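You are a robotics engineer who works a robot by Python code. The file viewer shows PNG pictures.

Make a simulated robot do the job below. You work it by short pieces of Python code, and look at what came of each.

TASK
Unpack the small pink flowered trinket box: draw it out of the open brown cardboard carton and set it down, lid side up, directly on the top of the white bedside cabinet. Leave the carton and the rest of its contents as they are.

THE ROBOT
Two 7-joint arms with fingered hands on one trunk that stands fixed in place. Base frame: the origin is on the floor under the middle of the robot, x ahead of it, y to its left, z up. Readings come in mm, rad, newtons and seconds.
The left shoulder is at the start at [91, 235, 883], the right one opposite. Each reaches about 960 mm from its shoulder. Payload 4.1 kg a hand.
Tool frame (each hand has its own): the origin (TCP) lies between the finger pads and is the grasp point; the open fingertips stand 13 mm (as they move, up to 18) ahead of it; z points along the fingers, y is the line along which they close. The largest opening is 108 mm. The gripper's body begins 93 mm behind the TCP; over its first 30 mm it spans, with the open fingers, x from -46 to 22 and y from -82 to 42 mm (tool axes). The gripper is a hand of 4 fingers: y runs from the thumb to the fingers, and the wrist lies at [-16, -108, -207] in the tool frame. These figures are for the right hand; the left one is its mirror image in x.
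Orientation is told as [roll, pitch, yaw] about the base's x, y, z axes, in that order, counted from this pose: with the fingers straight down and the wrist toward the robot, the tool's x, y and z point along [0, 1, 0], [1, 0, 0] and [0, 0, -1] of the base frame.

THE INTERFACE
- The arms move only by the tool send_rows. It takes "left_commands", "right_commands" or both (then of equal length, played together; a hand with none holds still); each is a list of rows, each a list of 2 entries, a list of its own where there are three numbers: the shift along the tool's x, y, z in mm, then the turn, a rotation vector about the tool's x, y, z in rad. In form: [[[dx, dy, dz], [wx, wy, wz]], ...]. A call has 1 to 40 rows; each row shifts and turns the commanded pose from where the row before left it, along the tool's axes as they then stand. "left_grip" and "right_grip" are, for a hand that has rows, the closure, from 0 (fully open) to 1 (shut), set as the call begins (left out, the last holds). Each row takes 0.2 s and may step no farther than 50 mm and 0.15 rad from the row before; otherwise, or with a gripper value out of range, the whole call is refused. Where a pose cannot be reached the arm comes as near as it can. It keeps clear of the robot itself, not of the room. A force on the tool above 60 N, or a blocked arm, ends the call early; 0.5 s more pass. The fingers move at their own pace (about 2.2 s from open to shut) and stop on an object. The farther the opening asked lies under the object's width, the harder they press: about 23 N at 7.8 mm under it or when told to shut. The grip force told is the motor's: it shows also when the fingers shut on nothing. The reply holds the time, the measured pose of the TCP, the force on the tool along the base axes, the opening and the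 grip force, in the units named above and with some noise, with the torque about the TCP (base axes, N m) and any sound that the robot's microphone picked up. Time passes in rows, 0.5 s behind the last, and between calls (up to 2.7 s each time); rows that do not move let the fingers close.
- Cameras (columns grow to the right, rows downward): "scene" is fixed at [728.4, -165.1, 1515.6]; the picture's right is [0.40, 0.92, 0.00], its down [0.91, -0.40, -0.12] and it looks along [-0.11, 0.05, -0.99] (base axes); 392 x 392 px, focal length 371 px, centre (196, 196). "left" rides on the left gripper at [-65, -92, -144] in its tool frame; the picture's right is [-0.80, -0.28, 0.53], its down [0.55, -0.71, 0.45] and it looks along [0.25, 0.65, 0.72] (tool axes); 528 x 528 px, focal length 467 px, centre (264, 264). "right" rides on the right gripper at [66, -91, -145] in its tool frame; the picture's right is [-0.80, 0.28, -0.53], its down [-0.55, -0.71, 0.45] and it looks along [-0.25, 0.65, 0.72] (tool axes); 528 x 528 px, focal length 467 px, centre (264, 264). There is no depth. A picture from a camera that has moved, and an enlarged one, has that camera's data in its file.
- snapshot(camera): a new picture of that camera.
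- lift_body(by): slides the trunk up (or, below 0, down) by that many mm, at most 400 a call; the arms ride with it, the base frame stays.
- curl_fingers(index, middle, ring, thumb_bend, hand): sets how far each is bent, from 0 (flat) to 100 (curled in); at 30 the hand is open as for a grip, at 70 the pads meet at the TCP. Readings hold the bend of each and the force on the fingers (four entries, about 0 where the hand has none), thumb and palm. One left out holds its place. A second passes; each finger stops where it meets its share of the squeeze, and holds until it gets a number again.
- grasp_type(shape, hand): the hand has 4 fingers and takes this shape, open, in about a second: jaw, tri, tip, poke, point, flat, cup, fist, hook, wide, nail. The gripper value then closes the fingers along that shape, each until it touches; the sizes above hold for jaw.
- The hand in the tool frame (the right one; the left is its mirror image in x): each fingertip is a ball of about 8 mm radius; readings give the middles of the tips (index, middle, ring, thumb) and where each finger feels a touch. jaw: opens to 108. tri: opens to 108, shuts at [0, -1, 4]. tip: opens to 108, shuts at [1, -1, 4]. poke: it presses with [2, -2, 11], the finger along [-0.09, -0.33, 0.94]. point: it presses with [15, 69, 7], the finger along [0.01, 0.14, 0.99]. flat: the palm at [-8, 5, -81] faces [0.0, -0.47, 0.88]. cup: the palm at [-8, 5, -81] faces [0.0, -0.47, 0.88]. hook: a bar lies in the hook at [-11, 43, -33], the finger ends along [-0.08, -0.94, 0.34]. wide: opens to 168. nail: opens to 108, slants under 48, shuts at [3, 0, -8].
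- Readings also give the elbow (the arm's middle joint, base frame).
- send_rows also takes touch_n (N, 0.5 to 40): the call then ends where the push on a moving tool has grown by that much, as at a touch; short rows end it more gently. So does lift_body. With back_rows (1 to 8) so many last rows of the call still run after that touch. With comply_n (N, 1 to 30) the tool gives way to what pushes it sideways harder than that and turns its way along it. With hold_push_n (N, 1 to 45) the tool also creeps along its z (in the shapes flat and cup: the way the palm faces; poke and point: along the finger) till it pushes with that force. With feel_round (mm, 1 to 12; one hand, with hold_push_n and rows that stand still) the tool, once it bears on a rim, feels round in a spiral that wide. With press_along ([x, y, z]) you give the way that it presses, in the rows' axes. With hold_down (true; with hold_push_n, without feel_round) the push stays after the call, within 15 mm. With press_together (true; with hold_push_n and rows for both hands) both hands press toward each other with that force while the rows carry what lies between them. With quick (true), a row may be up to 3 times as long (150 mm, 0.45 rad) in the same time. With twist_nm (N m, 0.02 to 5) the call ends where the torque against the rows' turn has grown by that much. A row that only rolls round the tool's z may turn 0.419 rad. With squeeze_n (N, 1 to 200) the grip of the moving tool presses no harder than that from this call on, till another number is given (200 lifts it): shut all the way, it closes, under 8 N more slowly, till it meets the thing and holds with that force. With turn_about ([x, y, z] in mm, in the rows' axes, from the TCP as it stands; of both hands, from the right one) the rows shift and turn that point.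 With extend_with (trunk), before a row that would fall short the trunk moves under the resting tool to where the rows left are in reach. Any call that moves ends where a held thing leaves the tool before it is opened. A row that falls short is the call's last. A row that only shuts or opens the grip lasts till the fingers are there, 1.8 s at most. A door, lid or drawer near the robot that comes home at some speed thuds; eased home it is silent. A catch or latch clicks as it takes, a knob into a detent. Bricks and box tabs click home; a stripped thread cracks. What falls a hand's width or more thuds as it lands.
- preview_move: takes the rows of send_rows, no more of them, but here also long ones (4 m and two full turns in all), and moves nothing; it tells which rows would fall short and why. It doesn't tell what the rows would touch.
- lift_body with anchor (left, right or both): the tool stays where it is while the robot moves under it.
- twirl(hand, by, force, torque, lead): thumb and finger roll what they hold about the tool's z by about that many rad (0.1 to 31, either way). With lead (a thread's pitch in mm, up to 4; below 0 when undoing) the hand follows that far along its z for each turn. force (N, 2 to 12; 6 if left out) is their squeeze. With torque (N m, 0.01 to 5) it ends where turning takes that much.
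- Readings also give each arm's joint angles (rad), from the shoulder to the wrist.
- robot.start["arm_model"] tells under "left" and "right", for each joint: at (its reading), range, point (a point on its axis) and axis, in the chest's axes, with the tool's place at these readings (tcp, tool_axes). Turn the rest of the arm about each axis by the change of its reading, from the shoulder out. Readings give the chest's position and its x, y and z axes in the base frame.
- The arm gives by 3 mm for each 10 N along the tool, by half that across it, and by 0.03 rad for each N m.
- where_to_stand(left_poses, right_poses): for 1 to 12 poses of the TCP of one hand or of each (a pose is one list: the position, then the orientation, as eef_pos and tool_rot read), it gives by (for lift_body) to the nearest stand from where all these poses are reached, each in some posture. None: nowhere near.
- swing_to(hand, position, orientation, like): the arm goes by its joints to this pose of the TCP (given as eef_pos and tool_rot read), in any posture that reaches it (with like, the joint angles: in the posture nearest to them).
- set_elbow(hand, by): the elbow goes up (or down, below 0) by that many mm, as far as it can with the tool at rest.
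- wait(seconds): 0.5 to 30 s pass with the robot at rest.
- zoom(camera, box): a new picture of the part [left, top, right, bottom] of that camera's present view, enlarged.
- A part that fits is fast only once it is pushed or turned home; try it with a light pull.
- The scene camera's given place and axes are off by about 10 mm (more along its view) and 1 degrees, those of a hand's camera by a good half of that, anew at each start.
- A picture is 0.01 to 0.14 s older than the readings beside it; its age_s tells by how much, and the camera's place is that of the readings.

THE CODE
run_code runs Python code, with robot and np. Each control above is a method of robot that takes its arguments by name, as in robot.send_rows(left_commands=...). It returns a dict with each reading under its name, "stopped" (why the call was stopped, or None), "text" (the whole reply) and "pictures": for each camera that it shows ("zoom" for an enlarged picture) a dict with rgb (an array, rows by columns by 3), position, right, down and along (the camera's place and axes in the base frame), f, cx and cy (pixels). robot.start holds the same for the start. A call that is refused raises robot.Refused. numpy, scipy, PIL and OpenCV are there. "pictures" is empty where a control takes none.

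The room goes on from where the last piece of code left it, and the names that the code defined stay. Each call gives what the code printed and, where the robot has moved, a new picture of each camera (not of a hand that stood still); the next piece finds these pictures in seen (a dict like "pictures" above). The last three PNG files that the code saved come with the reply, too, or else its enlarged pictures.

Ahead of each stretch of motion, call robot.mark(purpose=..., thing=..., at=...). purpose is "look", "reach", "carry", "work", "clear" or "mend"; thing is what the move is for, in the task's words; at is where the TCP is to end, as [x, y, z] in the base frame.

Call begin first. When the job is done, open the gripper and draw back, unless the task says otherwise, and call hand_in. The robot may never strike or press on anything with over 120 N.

Request:
begin()

```text
The code runs in /workdir/runs/start0.
time: 0.0
left_eef_pos: [653.9, 70.3, 785.2]
left_tool_rot: [0.003, 0.001, 0.0]
left_contact_force: [0.4, 0.1, 0.2]
left_torque: [0.02, -0.02, -0.04]
left_gripper_width: 107.9
left_grip_force: 0.1
left_shape: jaw
left_bend: [30.0, 30.0, 30.0, 30.0]
left_finger forces: [0.0, 0.0, 0.1, 0.0, 0.1, 0.0]
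left_fingertips: [[-9.3, 60.9, 4.2], [9.8, 60.6, 3.8], [27.9, 62.8, -0.1], [7.0, -61.0, 2.1]]
left_joint angles: [1.283, 0.693, -0.852, 2.002, 0.908, -1.82, 1.309]
left_elbow: [444.1, 376.5, 839.1]
right_eef_pos: [508.4, -443.2, 702.3]
right_tool_rot: [0.001, 0.0, 0.003]
right_contact_force: [-0.3, 0.3, 0.2]
right_torque: [-0.02, -0.02, 0.01]
right_gripper_width: 107.4
right_grip_force: 0.0
right_shape: jaw
right_bend: [30.0, 30.0, 30.0, 30.0]
right_finger forces: [0.1, 0.1, 0.1, 0.0, 0.1, 0.0]
right_fingertips: [[8.7, 60.9, 4.1], [-9.6, 62.6, 4.3], [-27.6, 62.2, -0.1], [-6.9, -61.2, 2.1]]
right_joint angles: [0.581, 1.899, -0.672, 1.993, -1.618, 0.773, -2.618]
right_elbow: [107.0, -601.2, 990.8]
trunk travel left (down, up): [-375.0, 565.0]
chest position: [3.8, -1.1, 868.8]
chest axes: [[1.0, 0.0, -0.0036], [0.0, 1.0, 0.0015], [0.0036, -0.0015, 1.0]]
at 0 s; pictures: scene, right, left
```

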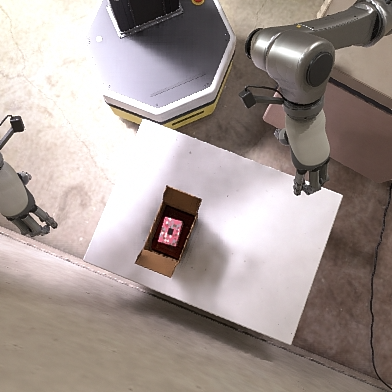

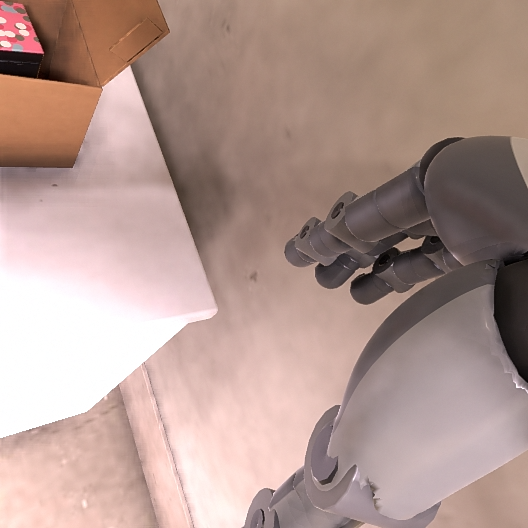

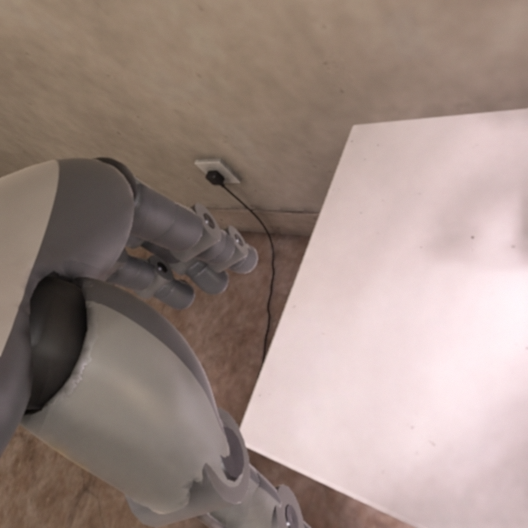

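```python
import numpy as np
from PIL import Image
S=robot.start
print(S.keys())
for k,p in S['pictures'].items():
    print(k,{a:(np.round(b,4).tolist() if a!='rgb' else b.shape) for a,b in p.items() if not isinstance(b,str)})
print(S['arm_model'])
z=robot.zoom(camera='scene',box=[120,175,230,285])
zs=z['pictures']['zoom']
print({a:(b if a!='rgb' else b.shape) for a,b in zs.items()})
z2=robot.zoom(camera='right',box=[0,0,180,180])
zr=z2['pictures']['zoom']
print({a:(b if a!='rgb' else b.shape) for a,b in zr.items()})
```

```text
dict_keys(['stopped', 'text', 'time', 'left_eef_pos', 'left_tool_rot', 'left_contact_force', 'left_torque', 'left_gripper_width', 'left_grip_force', 'left_shape', 'left_bend', 'left_finger forces', 'left_fingertips', 'left_joint angles', 'left_elbow', 'right_eef_pos', 'right_tool_rot', 'right_contact_force', 'right_torque', 'right_gripper_width', 'right_grip_force', 'right_shape', 'right_bend', 'right_finger forces', 'right_fingertips', 'right_joint angles', 'right_elbow', 'trunk travel left (down, up)', 'chest position', 'chest axes', 'pictures', 'arm_model'])
scene {'position': [728.4, -165.1, 1515.6], 'right': [0.3985, 0.9172, 0.0], 'down': [0.911, -0.3957, -0.1163], 'along': [-0.1067, 0.0464, -0.9932], 'f': 371.0, 'cx': 196.0, 'cy': 196.0, 'age_s': 0.109, 'rgb': (392, 392, 3)}
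right {'position': [414.8, -379.4, 847.3], 'right': [0.2837, -0.7977, 0.532], 'down': [-0.706, -0.5493, -0.4471], 'along': [0.6489, -0.2488, -0.719], 'f': 467.4, 'cx': 264.0, 'cy': 264.0, 'age_s': 0.097, 'rgb': (528, 528, 3)}
left {'position': [563.1, 5.3, 928.4], 'right': [-0.2838, -0.7967, -0.5335], 'down': [-0.7065, 0.5499, -0.4455], 'along': [0.6483, 0.2505, -0.719], 'f': 467.4, 'cx': 264.0, 'cy': 264.0, 'age_s': 0.091, 'rgb': (528, 528, 3)}
{'left': {'at': [1.28212, 0.69255, -0.85102, 2.00259, 0.90809, -1.82055, 1.30952], 'range': [[-1.15192, 2.96706], [-0.40143, 2.56563], [-2.56563, 2.56563], [0.03491, 2.51327], [-2.86234, 2.86234], [-2.00713, 2.00713], [-3.00197, 3.00197]], 'point': [[66.9, 167.0, 0.3], [87.7, 236.0, 15.1], [189.5, 286.8, -0.5], [441.6, 379.5, -26.6], [478.2, 282.5, 10.7], [539.3, 89.4, 127.5], [572.7, 89.4, 83.8]], 'axis': [[0.0011, -0.9558, -0.2941], [0.2814, -0.2819, 0.9173], [-0.8862, -0.443, 0.1357], [0.031, -0.349, -0.9366], [-0.049, 0.9354, -0.3501], [-0.7679, -0.2595, -0.5857], [-0.6068, 0.0015, 0.7949]], 'slides': [False, False, False, False, False, False, False], 'tcp': [648.8, 72.8, -78.7], 'tool_axes': [[0.0, 1.0, -0.0019], [1.0, 0.0, 0.0062], [0.0062, -0.0019, -1.0]]}, 'right': {'at': [0.58067, 1.89874, -0.67143, 1.99282, -1.61862, 0.7737, -2.61852], 'range': [[-1.15192, 2.96706], [-0.40143, 2.56563], [-2.56563, 2.56563], [0.03491, 2.51327], [-2.86234, 2.86234], [-2.00713, 2.00713], [-3.00197, 3.00197]], 'point': [[66.9, -164.4, 0.8], [78.8, -236.9, 4.3], [76.9, -345.7, 41.0], [103.9, -601.1, 124.1], [213.0, -592.1, 110.9], [392.6, -457.4, 45.9], [426.0, -457.5, 2.2]], 'axis': [[-0.0011, -0.9549, 0.2969], [-0.8342, -0.1629, -0.5268], [-0.0165, -0.9476, 0.3191], [0.0874, 0.3165, 0.9445], [0.9154, 0.3485, -0.2015], [-0.3967, 0.8661, -0.3041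], [0.6069, -0.0011, -0.7948]], 'slides': [False, False, False, False, False, False, False], 'tcp': [502.2, -441.5, -160.4], 'tool_axes': [[0.0005, 1.0, -0.0011], [1.0, -0.0004, 0.0063], [0.0063, -0.0011, -1.0]]}}
{'position': array([ 728.4, -165.1, 1515.6]), 'right': array([0.3985, 0.9172, 0.    ]), 'down': array([ 0.911 , -0.3957, -0.1163]), 'along': array([-0.1067,  0.0464, -0.9932]), 'f': 1322.2, 'cx': 270.8, 'cy': 74.8, 'age_s': 0.109, 'rgb': (392, 392, 3)}
{'position': array([ 414.8, -379.4,  847.3]), 'right': array([ 0.2837, -0.7977,  0.532 ]), 'down': array([-0.706 , -0.5493, -0.4471]), 'along': array([ 0.6489, -0.2488, -0.719 ]), 'f': 1370.9, 'cx': 774.4, 'cy': 774.4, 'age_s': 0.097, 'rgb': (528, 528, 3)}
at 0 s; pictures: 002_zoom.png, 003_zoom.png
```

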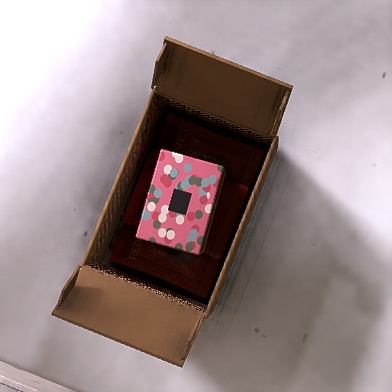

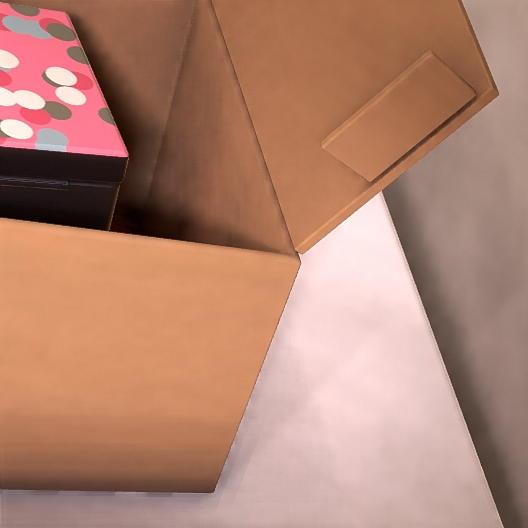

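```python
def save(p,name,scale=2,gamma=1.0):
    a=p['rgb'].astype(float)/255
    a=(a**gamma*255).astype(np.uint8)
    Image.fromarray(a).resize((a.shape[1]*scale,a.shape[0]*scale),Image.LANCZOS).save(name)
zs2=robot.zoom(camera='scene',box=[138,198,204,264])['pictures']['zoom']
save(zs2,'a.png',2,0.55)
save(zs,'b.png',2,0.7)
save(S['pictures']['scene'],'c.png',3)
print({a:(b if a!='rgb' else b.shape) for a,b in zs2.items()})
```

```text
{'position': array([ 728.4, -165.1, 1515.6]), 'right': array([0.3985, 0.9172, 0.    ]), 'down': array([ 0.911 , -0.3957, -0.1163]), 'along': array([-0.1067,  0.0464, -0.9932]), 'f': 2203.7, 'cx': 344.5, 'cy': -11.9, 'age_s': 0.109, 'rgb': (392, 392, 3)}
at 0 s; pictures: a.png, b.png, c.png
```

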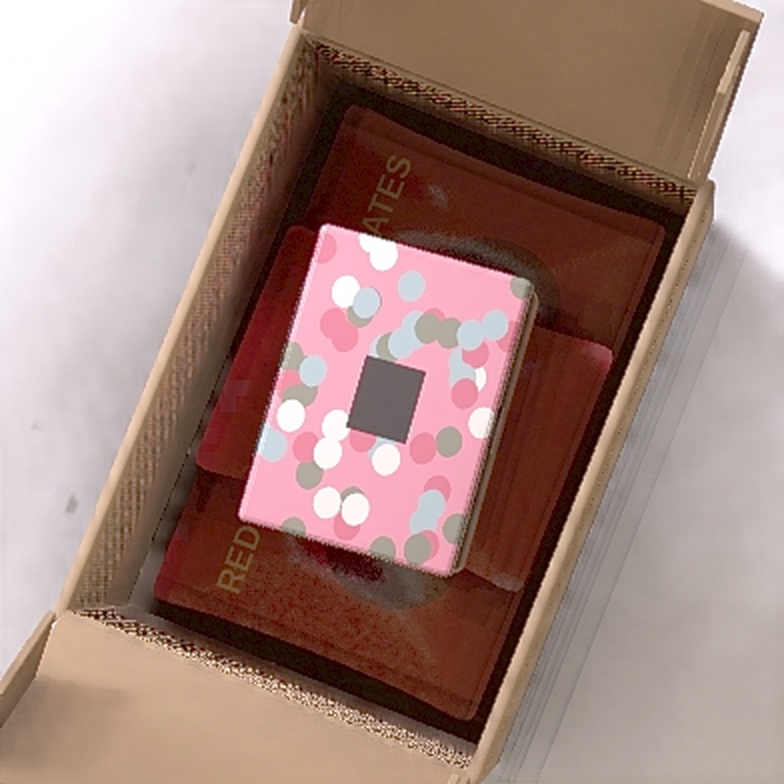

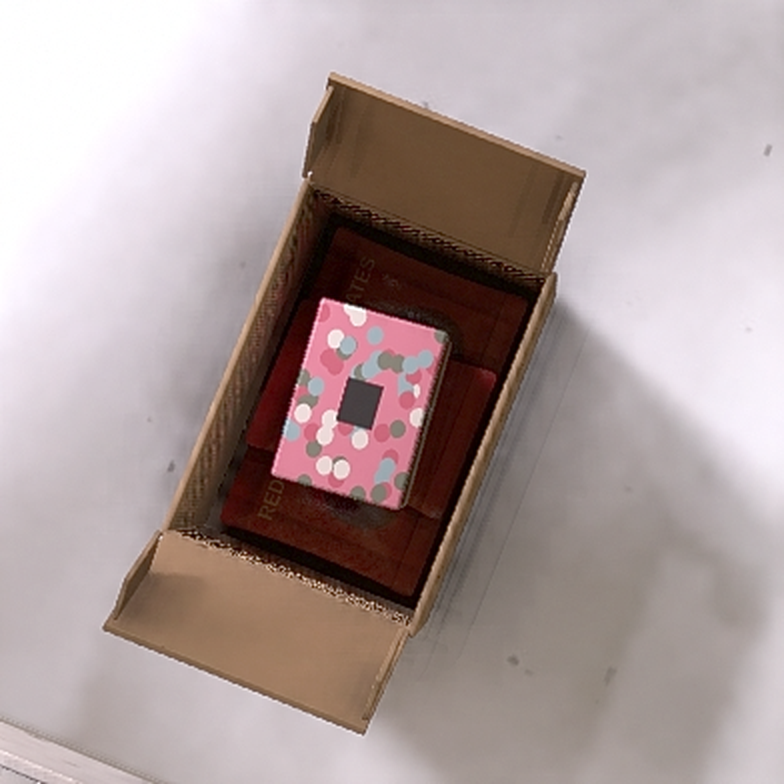

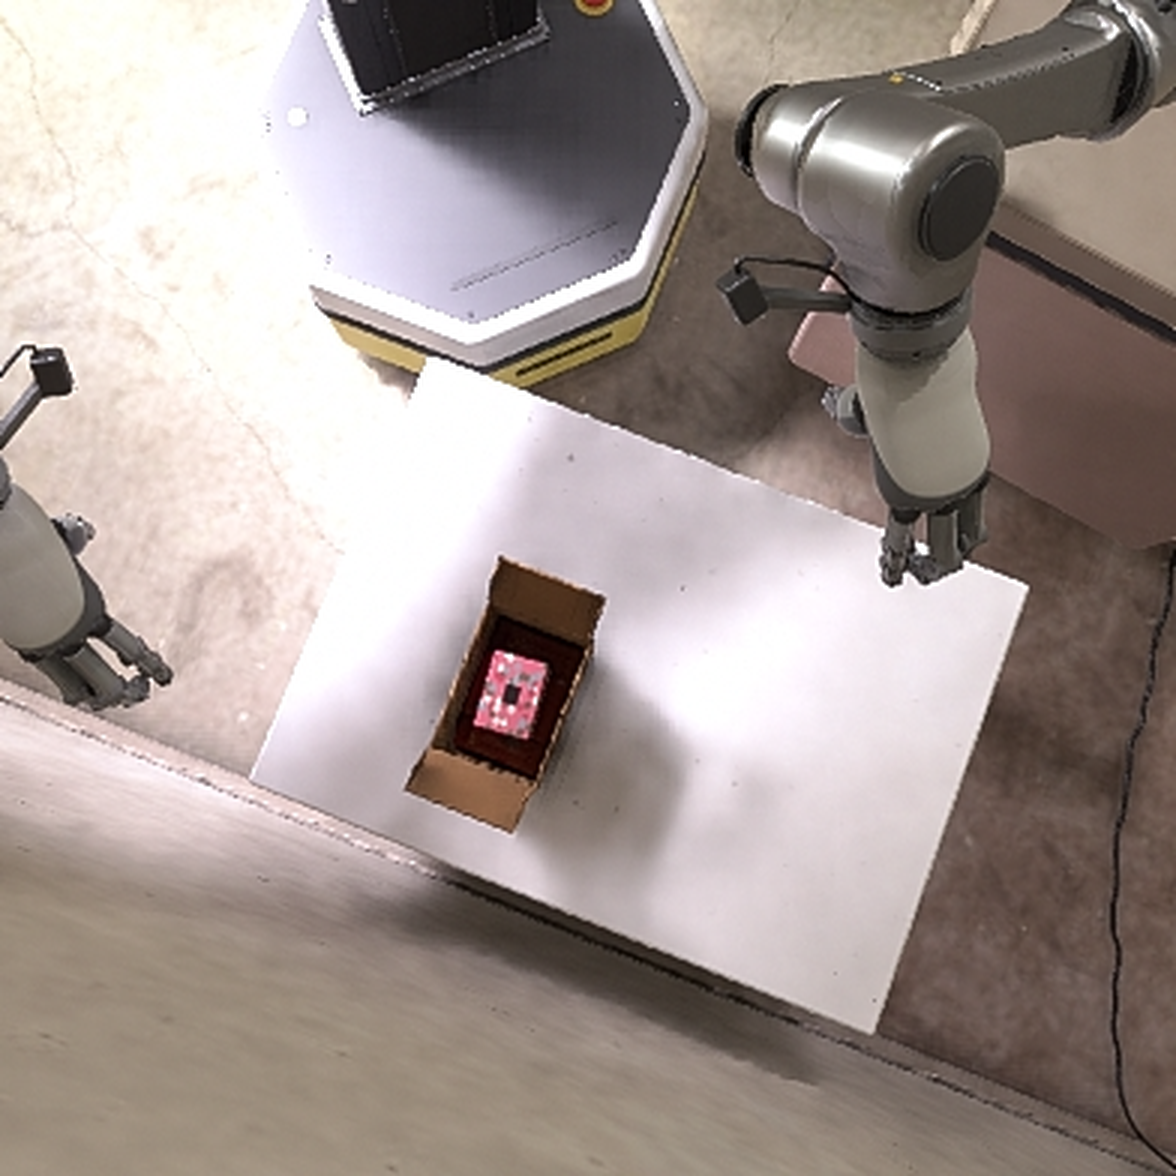

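```python
def ray(p,u,v):
    d=np.array(p['along'])+(u-p['cx'])/p['f']*np.array(p['right'])+(v-p['cy'])/p['f']*np.array(p['down'])
    return np.array(p['position'],float),d/np.linalg.norm(d)
def tri(*rs):
    A=np.zeros((3,3));b=np.zeros(3)
    for o,d in rs:
        M=np.eye(3)-np.outer(d,d);A+=M;b+=M@o
    x=np.linalg.solve(A,b)
    return np.round(x,1),[round(float(np.linalg.norm(np.cross(x-o,d))),1) for o,d in rs]
def onz(r,z):
    o,d=r;return np.round(o+d*(z-o[2])/d[2],1)
def proj(p,X):
    d=np.array(X,float)-np.array(p['position']);z=d@np.array(p['along'])
    return np.array([p['cx']+p['f']*(d@np.array(p['right']))/z,p['cy']+p['f']*(d@np.array(p['down']))/z])
sc,rc,lc=[S['pictures'][k] for k in('scene','right','left')]
print('cab far left',tri(ray(sc,291.7,344.3),ray(lc,353,125)))
print('cab near left',tri(ray(sc,342.7,195.7),ray(lc,241,446)))
print('cab far right',tri(ray(sc,83.7,259),ray(rc,217,312)))
print('lid far right',tri(ray(zs2,238/2,517/2),ray(zr,128,156)))
print('lid far left',tri(ray(zs2,452/2,574/2),ray(zr,72,0)))
print('rim far right',tri(ray(zs2,57/2,610/2),ray(zr,300,260)))
print('flap far right',tri(ray(zs,104/2,628/2),ray(zr,497,93)))
zr2=robot.zoom(camera='right',box=[0,0,90,90])['pictures']['zoom']
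save(zr2,'a.png',2,0.7)
save(rc,'b.png',2)
```

```text
cab far left (array([1088.4,  -38.8,  478.3]), [1.8, 1.8])
cab near left (array([780.7, 281.7, 444. ]), [5.0, 5.0])
cab far right (array([ 654.7, -473.2,  487.3]), [5.0, 5.0])
lid far right (array([ 695.5, -253.3,  588.7]), [0.2, 0.2])
lid far left (array([ 724.5, -217.3,  593.4]), [0.6, 0.6])
rim far right (array([ 698.9, -296.6,  590.5]), [1.5, 1.5])
flap far right (array([ 722.1, -317.5,  649.7]), [1.4, 1.4])
at 0 s; pictures: a.png, b.png
```

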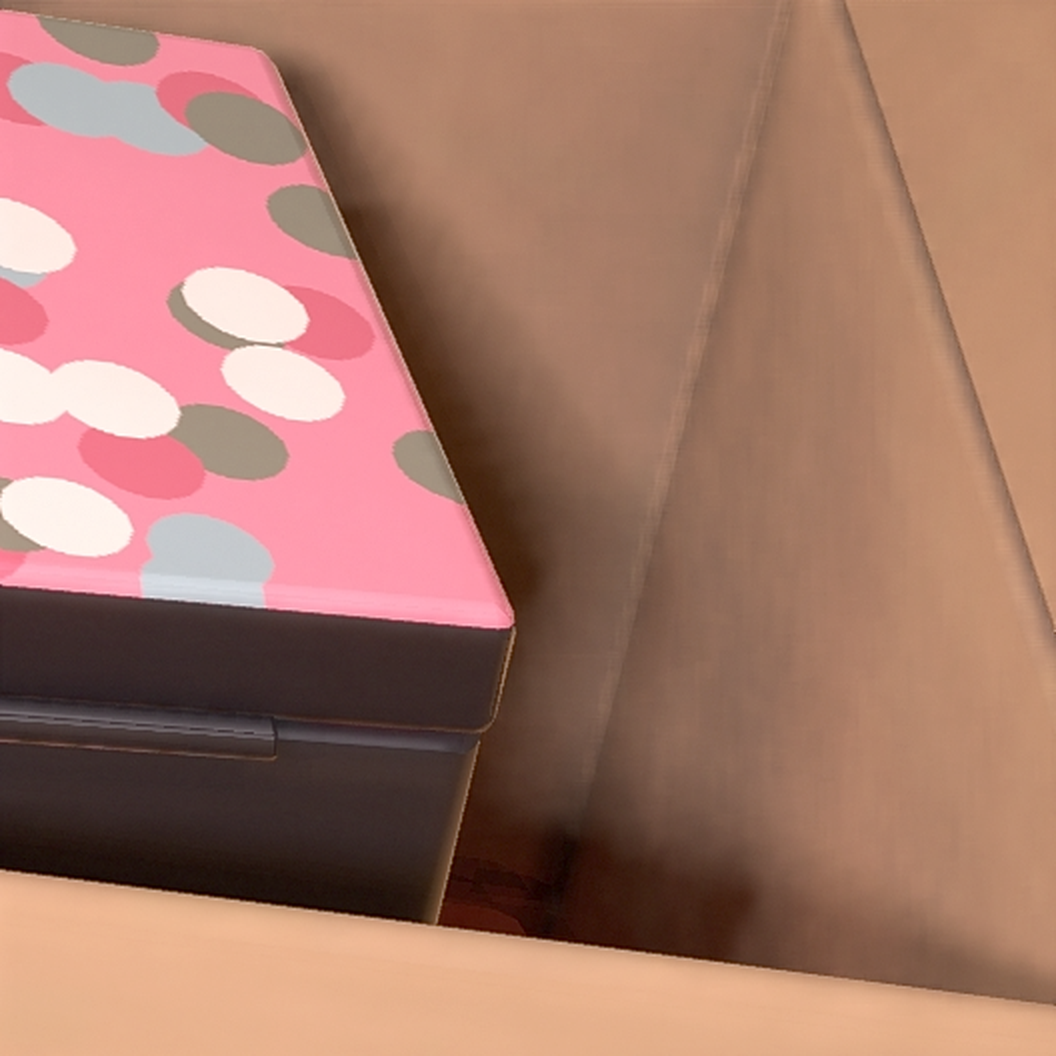

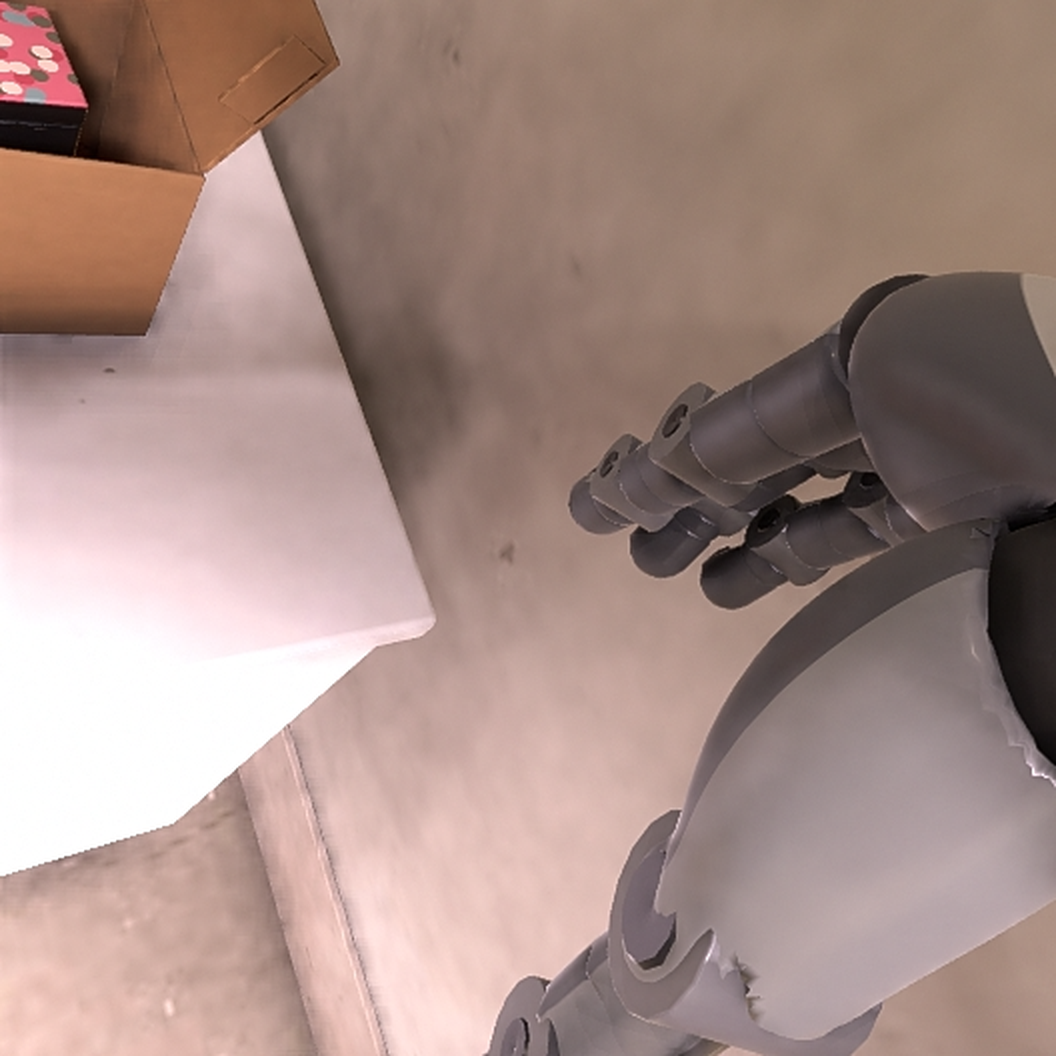

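```python
print('lid FL',tri(ray(zs2,452/2,574/2),ray(zr2,265/2,50/2)))
print('lid FR',tri(ray(zs2,238/2,517/2),ray(zr2,512/2,615/2)))
for (a,b) in [((354,509),(244,305)),((326,502),(282,382)),((386,459),(10,235)),((327,453),(117,399)),((291,415),(65,516))]:
    print('dot',tri(ray(zs2,a[0]/2,a[1]/2),ray(zr2,b[0]/2,b[1]/2)))
zl=590
lid=[onz(ray(zs2,u/2,v/2),zl) for u,v in[(323,223),(534,279),(455,575),(237,518)]]
print(np.array(lid),[np.linalg.norm(lid[i]-lid[(i+1)%4]) for i in range(4)],np.mean(lid,0))
d=(lid[3]-lid[0])+(lid[2]-lid[1]);print('long axis deg',np.degrees(np.arctan2(d[1],d[0])))
rim=[onz(ray(zs2,u/2,v/2),zl) for u,v in[(305,35),(703,185),(478,770),(66,607)]]
print(np.array(rim),[np.linalg.norm(rim[i]-rim[(i+1)%4]) for i in range(4)],np.mean(rim,0))
d=(rim[3]-rim[0])+(rim[2]-rim[1]);print('long axis deg',np.degrees(np.arctan2(d[1],d[0])))
fl=[onz(ray(zs,u/2,v/2),650) for u,v in[(331,73),(585,173),(365,733),(104,628)]]
print(np.array(fl))
cab=[onz(ray(sc,u,v),480) for u,v in[(142.7,119),(342.7,195.7),(291.7,344.3),(83.7,259)]]
print(np.array(cab))
print('carton bottom corner',onz(ray(zr,215,492),480),onz(ray(zr,215,492),490), onz(ray(zr,300,260),590))
# lid seam, hinge
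for n,(u,v) in dict(top=(512,628),seam=(490,728),low=(437,922),hinge=(275,740)).items():
    o,dd=ray(zr2,u/2,v/2)
    t=(np.array([695.5,-253.3])-o[:2])@dd[:2]/(dd[:2]@dd[:2]); print(n,o+t*dd)
```

```text
lid FL (array([ 724.3, -217.2,  589.4]), [0.1, 0.1])
lid FR (array([ 695.5, -253.2,  589.3]), [0.2, 0.2])
dot (array([ 703.5, -230.2,  589.8]), [0.4, 0.4])
dot (array([ 699.9, -235. ,  589.8]), [0.3, 0.3])
dot (array([ 696.6, -219.9,  589.6]), [0.5, 0.5])
dot (array([ 690.6, -230.8,  589.4]), [0.4, 0.4])
dot (array([ 680.3, -234.7,  589. ]), [0.4, 0.4])
[[ 646.2 -213.2  590. ]
 [ 674.7 -177.2  590. ]
 [ 724.7 -216.5  590. ]
 [ 695.7 -253.6  590. ]] [np.float64(45.9156835950419), np.float64(63.59630492410704), np.float64(47.08938309215783), np.float64(63.89373991245152)] [ 685.325 -215.125  590.   ]
long axis deg -38.69490305523408
[[ 608.1 -201.2  590. ]
 [ 670.7 -136.8  590. ]
 [ 763.4 -227.9  590. ]
 [ 698.5 -293.3  590. ]] [np.float64(89.81158054504998), np.float64(129.97115064505655), np.float64(92.1366919310651), np.float64(129.05258618098281)] [ 685.175 -214.8    590.   ]
long axis deg -45.015641763060266
[[ 584.3 -178.4  650. ]
 [ 648.2 -114.6  650. ]
 [ 785.9 -251.9  650. ]
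 [ 721.7 -316.1  650. ]]
[[ 351.1 -168.6  480. ]
 [ 780.7  261.8  480. ]
 [1087.2  -40.8  480. ]
 [ 654.1 -470.2  480. ]]
carton bottom corner [ 710.1 -296.8  480. ] [ 702.1 -299.   490. ] [ 700.2 -297.7  590. ]
top [ 695.44447198 -253.17653933  588.41489235]
seam [ 695.51039424 -253.32314281  580.39839317]
low [ 695.414002   -253.10891571  563.71267366]
hinge [ 690.57091761 -243.3116534   573.50839753]
at 0 s; pictures: none, as the robot has not moved
```

```python
from scipy.spatial.transform import Rotation as Rot
R0=np.array([[0,1,0],[1,0,0],[0,0,-1.]]).T
def Rm(rpy): return Rot.from_euler('xyz',rpy).as_matrix()@R0
def rows_through(p0,r0,pts):
    rows=[];p=np.array(p0,float);R=Rm(r0)
    for q,r in pts:
        Rn=Rm(r);q=np.array(q,float)
        rows.append([(R.T@(q-p)).round(3).tolist(),Rot.from_matrix(R.T@Rn).as_rotvec().round(5).tolist()])
        p,R=q,Rn
    return rows
def line(p0,r0,p1,r1,n,ease=True):
    out=[]
    for i in range(1,n+1):
        s=i/n
        if ease: s=0.5-0.5*np.cos(np.pi*s)
        out.append((np.array(p0)*(1-s)+np.array(p1)*s,np.array(r0)*(1-s)+np.array(r1)*s))
    return out
yaw=np.radians(-38.7)
rg=[0,0,yaw];Rg=Rm(rg)
C=np.array([685.3,-215.1,589.5])
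G=C-8*Rg[:,0]
p0,r0=S['left_eef_pos'],S['left_tool_rot']
pre=np.array([G[0],G[1],680])
pts=line(p0,r0,pre,rg,12)
rows1=rows_through(p0,r0,pts)
test=rows_through(p0,r0,pts+[([G[0],G[1],572],rg),([G[0],G[1],700],rg),([770,-50,700],rg),([770,-50,500],rg)])
print(robot.preview_move(left_commands=test)['text'])
print(rows1)
```

```text
every row is in reach
left fingertips at the last pose, as now bent (base frame): [[812.0, -95.0, 497.0], [824.0, -80.0, 497.0], [836.0, -67.0, 501.0], [727.0, -6.0, 499.0]]
[[[-4.974, 0.452, 1.777], [-5e-05, -4e-05, 0.01151]], [[-14.567, 1.491, 5.21], [-0.00015, -0.00012, 0.03374]], [[-23.078, 3.151, 8.292], [-0.00022, -0.00019, 0.05367]], [[-29.811, 5.712, 10.813], [-0.00027, -0.00025, 0.06994]], [[-34.163, 9.058, 12.602], [-0.00029, -0.00031, 0.08145]], [[-35.745, 12.667, 13.538], [-0.00028, -0.00034, 0.08741]], [[-34.498, 15.735, 13.554], [-0.00024, -0.00035, 0.08741]], [[-30.74, 17.41, 12.645], [-0.0002, -0.00034, 0.08145]], [[-25.09, 17.046, 10.871], [-0.00015, -0.0003, 0.06994]], [[-18.288, 14.392, 8.349], [-0.0001, -0.00023, 0.05367]], [[-10.993, 9.65, 5.252], [-5e-05, -0.00015, 0.03374]], [[-3.636, 3.416, 1.792], [-2e-05, -5e-05, 0.01151]]]
at 0 s; pictures: scene
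```

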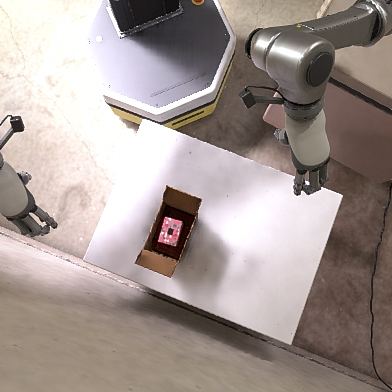

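```python
pre=np.array([G[0],G[1],685])
rows1=rows_through(p0,r0,line(p0,r0,pre,rg,12))
robot.mark(purpose='reach',thing='small pink flowered trinket box',at=[float(G[0]),float(G[1]),576.0])
r=robot.send_rows(left_commands=rows1,left_grip=0.22)
print(r['text'])
```

```text
time: 3.0
left_eef_pos: [680.2, -221.5, 685.3]
left_tool_rot: [-0.004, -0.004, -0.676]
left_contact_force: [0.4, -0.4, 0.0]
left_torque: [0.03, 0.03, 0.01]
left_gripper_width: 83.7
left_grip_force: 0.1
left_shape: jaw
left_bend: [39.0, 39.0, 39.0, 39.0]
left_finger forces: [0.0, 0.1, 0.0, 0.0, 0.0, 0.0]
left_fingertips: [[-9.1, 49.2, 4.0], [10.3, 49.1, 3.6], [26.6, 51.1, -0.3], [6.2, -50.7, 3.2]]
left_joint angles: [1.429, 0.164, -1.105, 1.358, 0.909, -1.227, 0.791]
left_elbow: [463.9, 169.1, 826.5]
right_eef_pos: [508.4, -443.4, 702.1]
right_tool_rot: [0.003, 0.002, 0.003]
right_contact_force: [-0.2, 1.1, -0.5]
right_torque: [-0.04, -0.01, 0.03]
right_gripper_width: 107.4
right_grip_force: 0.0
right_shape: jaw
right_bend: [30.0, 30.0, 30.0, 30.0]
right_finger forces: [0.0, 0.0, 0.1, 0.0, 0.1, 0.0]
right_fingertips: [[8.7, 60.9, 4.1], [-9.6, 62.6, 4.3], [-27.6, 62.2, -0.1], [-6.9, -61.2, 2.1]]
right_joint angles: [0.581, 1.897, -0.672, 1.993, -1.621, 0.775, -2.616]
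right_elbow: [109.9, -602.8, 992.2]
left joints allow a turn about the tool's z of: [1.047, -1.396]
trunk travel left (down, up): [-375.0, 565.0]
chest position: [3.9, -2.5, 869.0]
chest axes: [[1.0, 0.0, -0.0038], [0.0, 1.0, 0.0025], [0.0038, -0.0025, 1.0]]
at 3 s; pictures: scene, left
```

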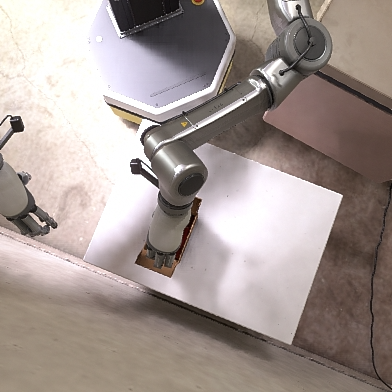

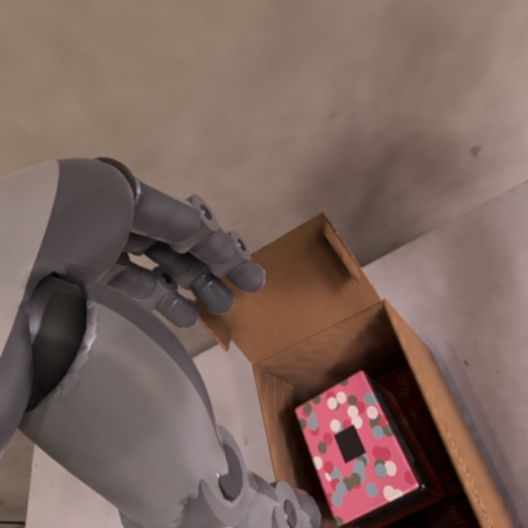

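```python
l1=seen['left']
zl1=robot.zoom(camera='left',box=[280,348,460,528])['pictures']['zoom']
print({a:(b if a!='rgb' else b.shape) for a,b in zl1.items()})
save(zl1,'a.png',2,0.55)
for q in lid: print(proj(zl1,q)*2)
from PIL import ImageDraw
im=Image.fromarray(l1['rgb']).resize((1056,1056),Image.LANCZOS);d=ImageDraw.Draw(im)
for q in list(lid)+list(rim)+list(fl):
    u,v=proj(l1,q)*2;d.ellipse([u-3,v-3,u+3,v+3],fill='lime')
Rn=Rm(r['left_tool_rot'])
for t in r['left_fingertips']:
    u,v=proj(l1,np.array(r['left_eef_pos'])+Rn@np.array(t))*2;d.ellipse([u-3,v-3,u+3,v+3],fill='cyan')
im.save('b.png')
```

```text
{'position': array([ 568.5, -214.4,  827.6]), 'right': array([-0.7195, -0.4478, -0.5309]), 'down': array([-0.2059,  0.8675, -0.4527]), 'along': array([ 0.6633, -0.2165, -0.7164]), 'f': 1370.9, 'cx': -46.9, 'cy': -246.4, 'age_s': 0.109, 'rgb': (528, 528, 3)}
[768.97977967 653.50852789]
[296.04042154 897.70578079]
[ 53.11028808 242.71699263]
[449.97593692   0.84389601]
at 3 s; pictures: a.png, b.png
```

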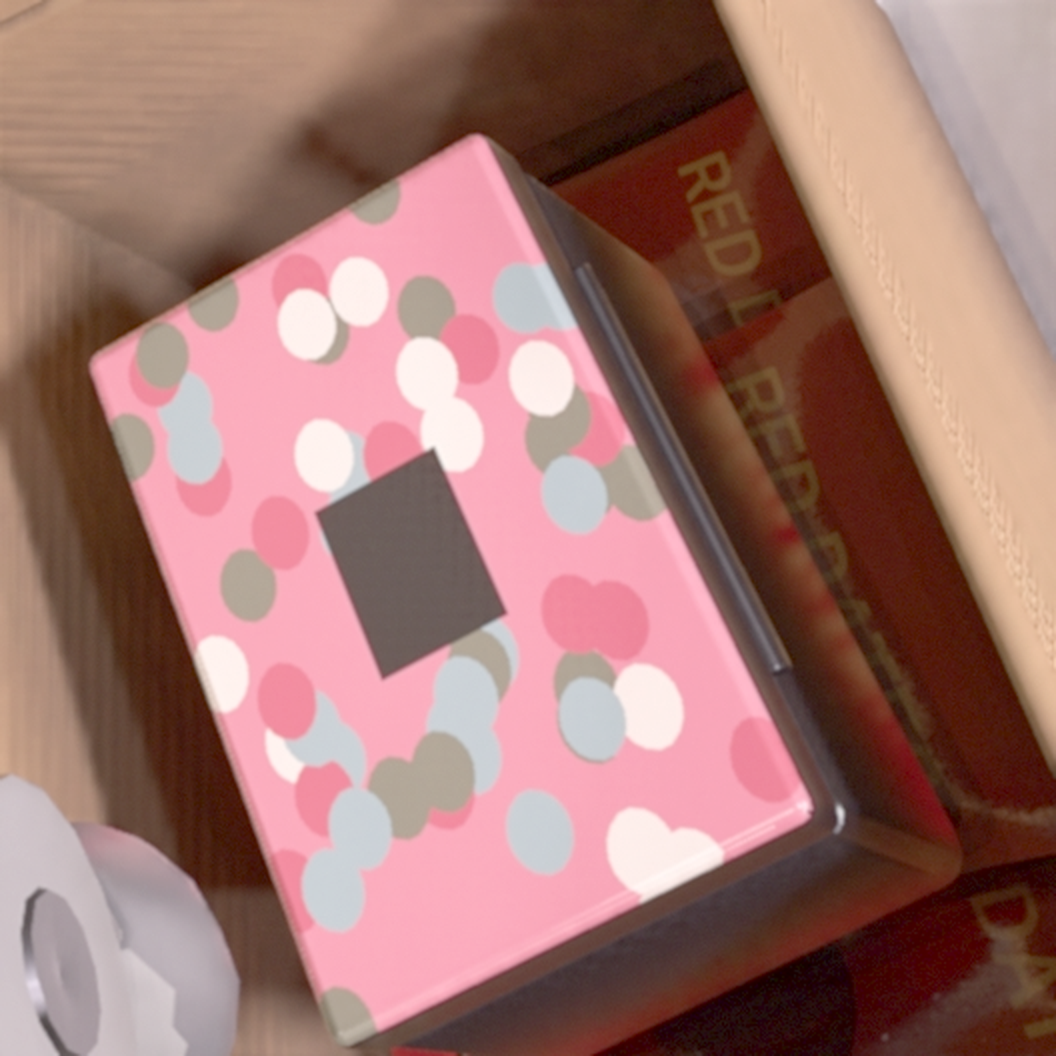

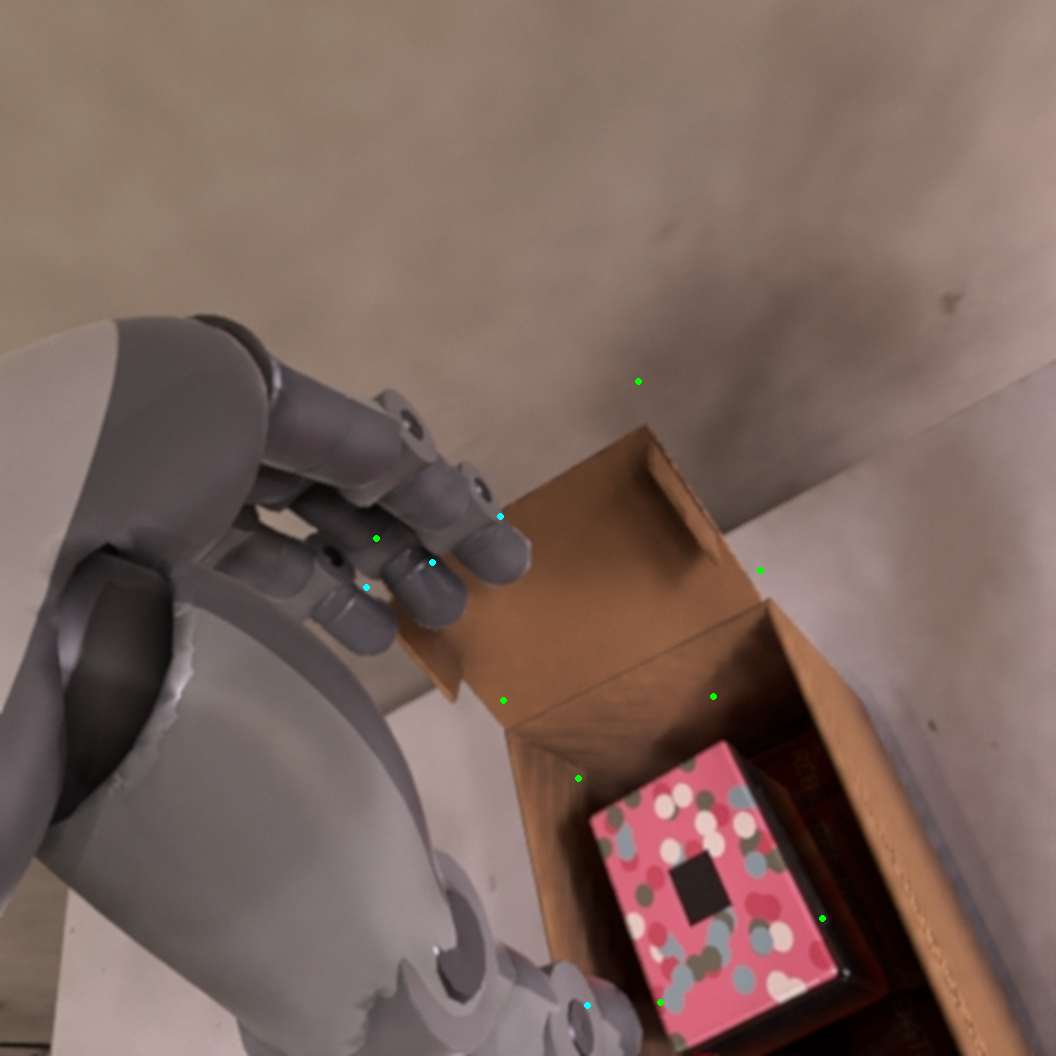

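```python
zf=robot.zoom(camera='left',box=[145,220,277,352])['pictures']['zoom']
zrf=robot.zoom(camera='right',box=[275,200,407,332])['pictures']['zoom']
zsf=robot.zoom(camera='scene',box=[0,165,76,241])['pictures']['zoom']
save(zf,'a.png',2,0.7);save(zrf,'b.png',2,0.7);save(zsf,'c.png',2,0.8)
for t in r['left_fingertips']: print('L',proj(zf,np.array(r['left_eef_pos'])+Rn@np.array(t))*2)
Rr=Rm(r['right_tool_rot'])
for t in r['right_fingertips']:
    X=np.array(r['right_eef_pos'])+Rr@np.array(t);print('R',proj(zrf,X)*2,proj(zsf,X)*2)
```

```text
L [841.91108274 304.91880222]
L [571.51613373 489.77768954]
L [306.72011554 588.06239338]
L [1190.73358677 2262.4689134 ]
R [ 51.43934101 303.76638159] [566.37467769 585.70194281]
R [294.19978776 455.95909702] [489.54136356 627.55797777]
R [564.12849972 590.30424144] [401.22808173 659.31725644]
R [-412.22547634 2625.23489122] [291.14634025  95.75166627]
at 3 s; pictures: a.png, b.png, c.png
```

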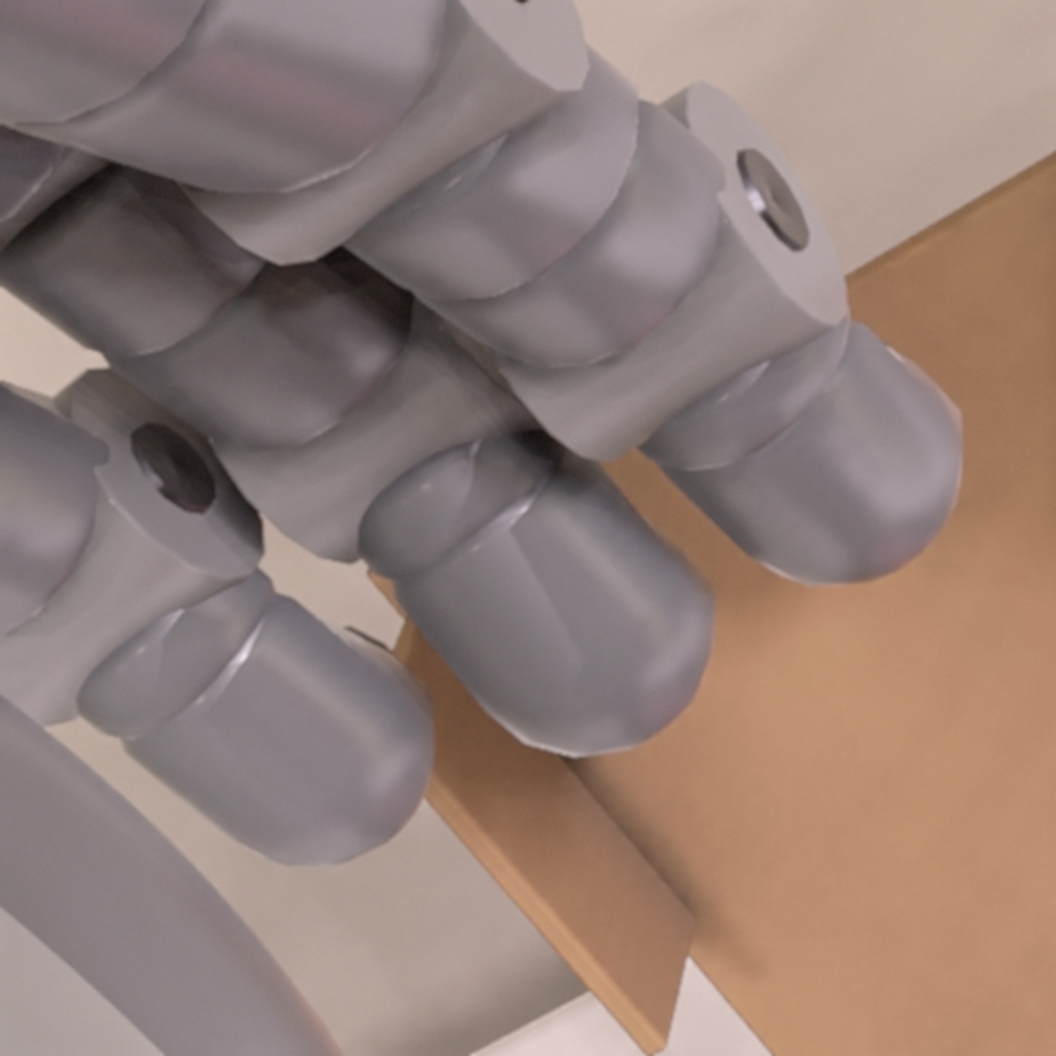

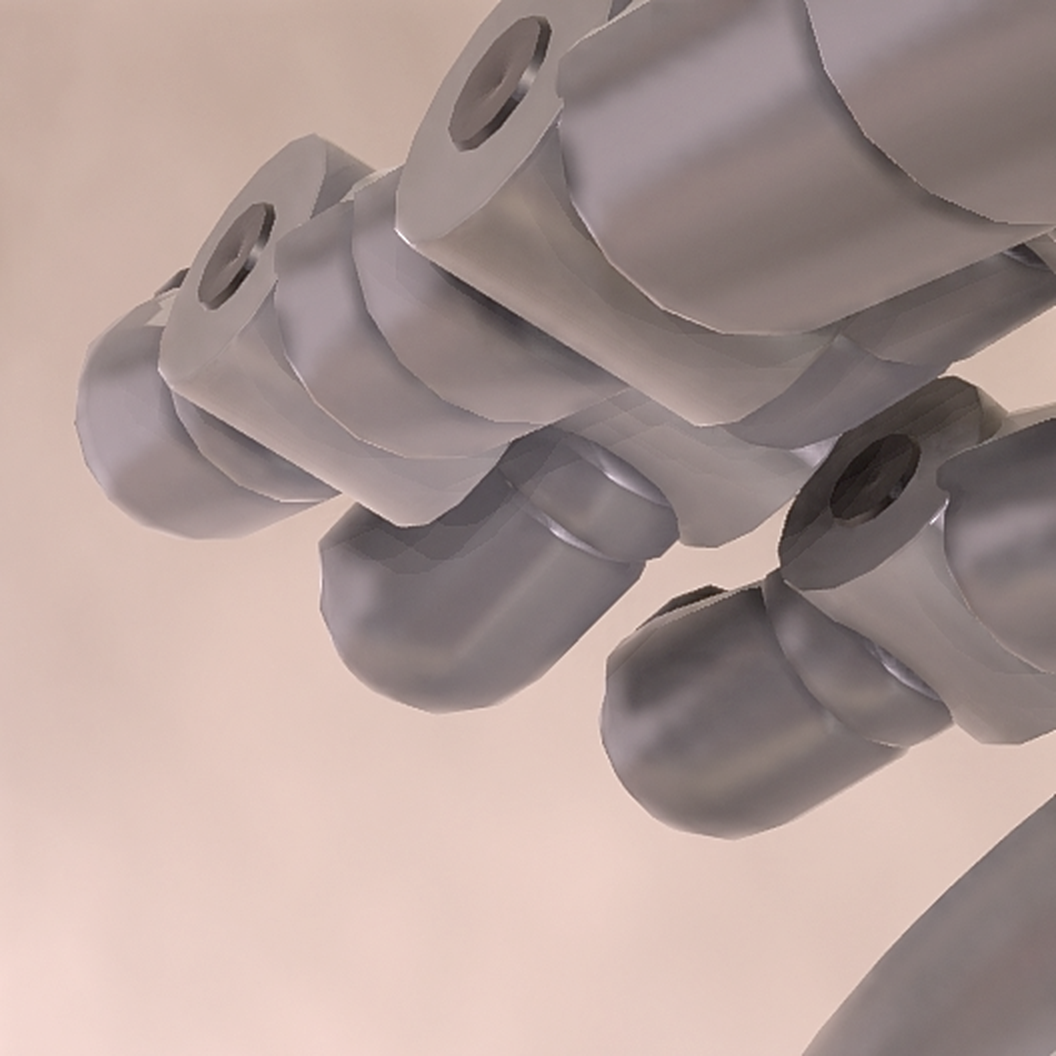

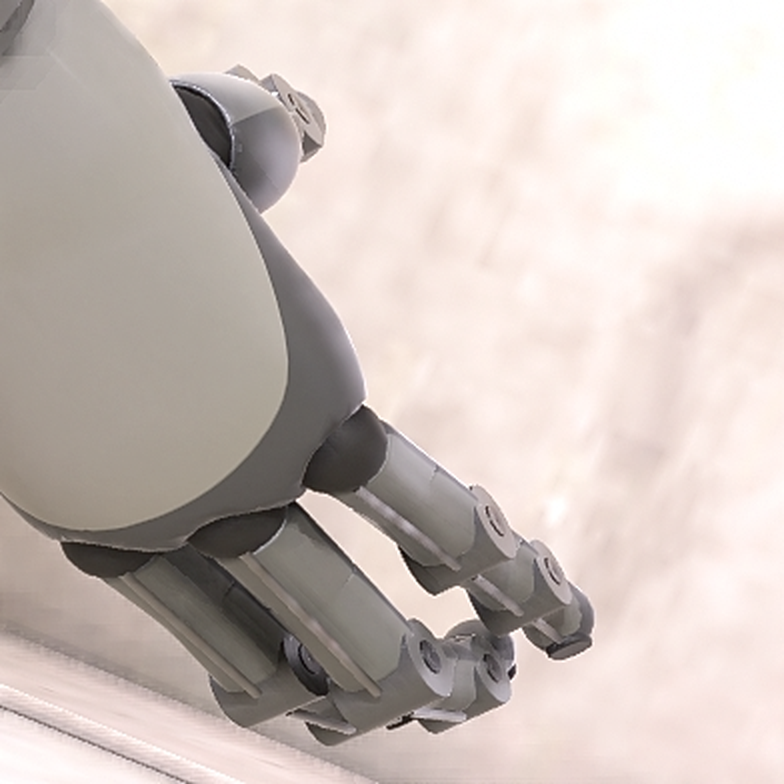

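```python
zc1=robot.zoom(camera='scene',box=[260,310,326,376])['pictures']['zoom']
zc2=robot.zoom(camera='scene',box=[310,165,376,231])['pictures']['zoom']
zc3=robot.zoom(camera='scene',box=[55,225,121,291])['pictures']['zoom']
zc4=robot.zoom(camera='scene',box=[180,180,340,340])['pictures']['zoom']
im=Image.new('RGB',(392*3,392))
for i,p in enumerate([zc1,zc2,zc3]): im.paste(Image.fromarray(p['rgb']),(392*i,0))
im.save('a.png')
save(zc4,'b.png',2,1.8);save(lc,'c.png',2,1.8)
```

```text
at 3 s; pictures: a.png, b.png, c.png
```

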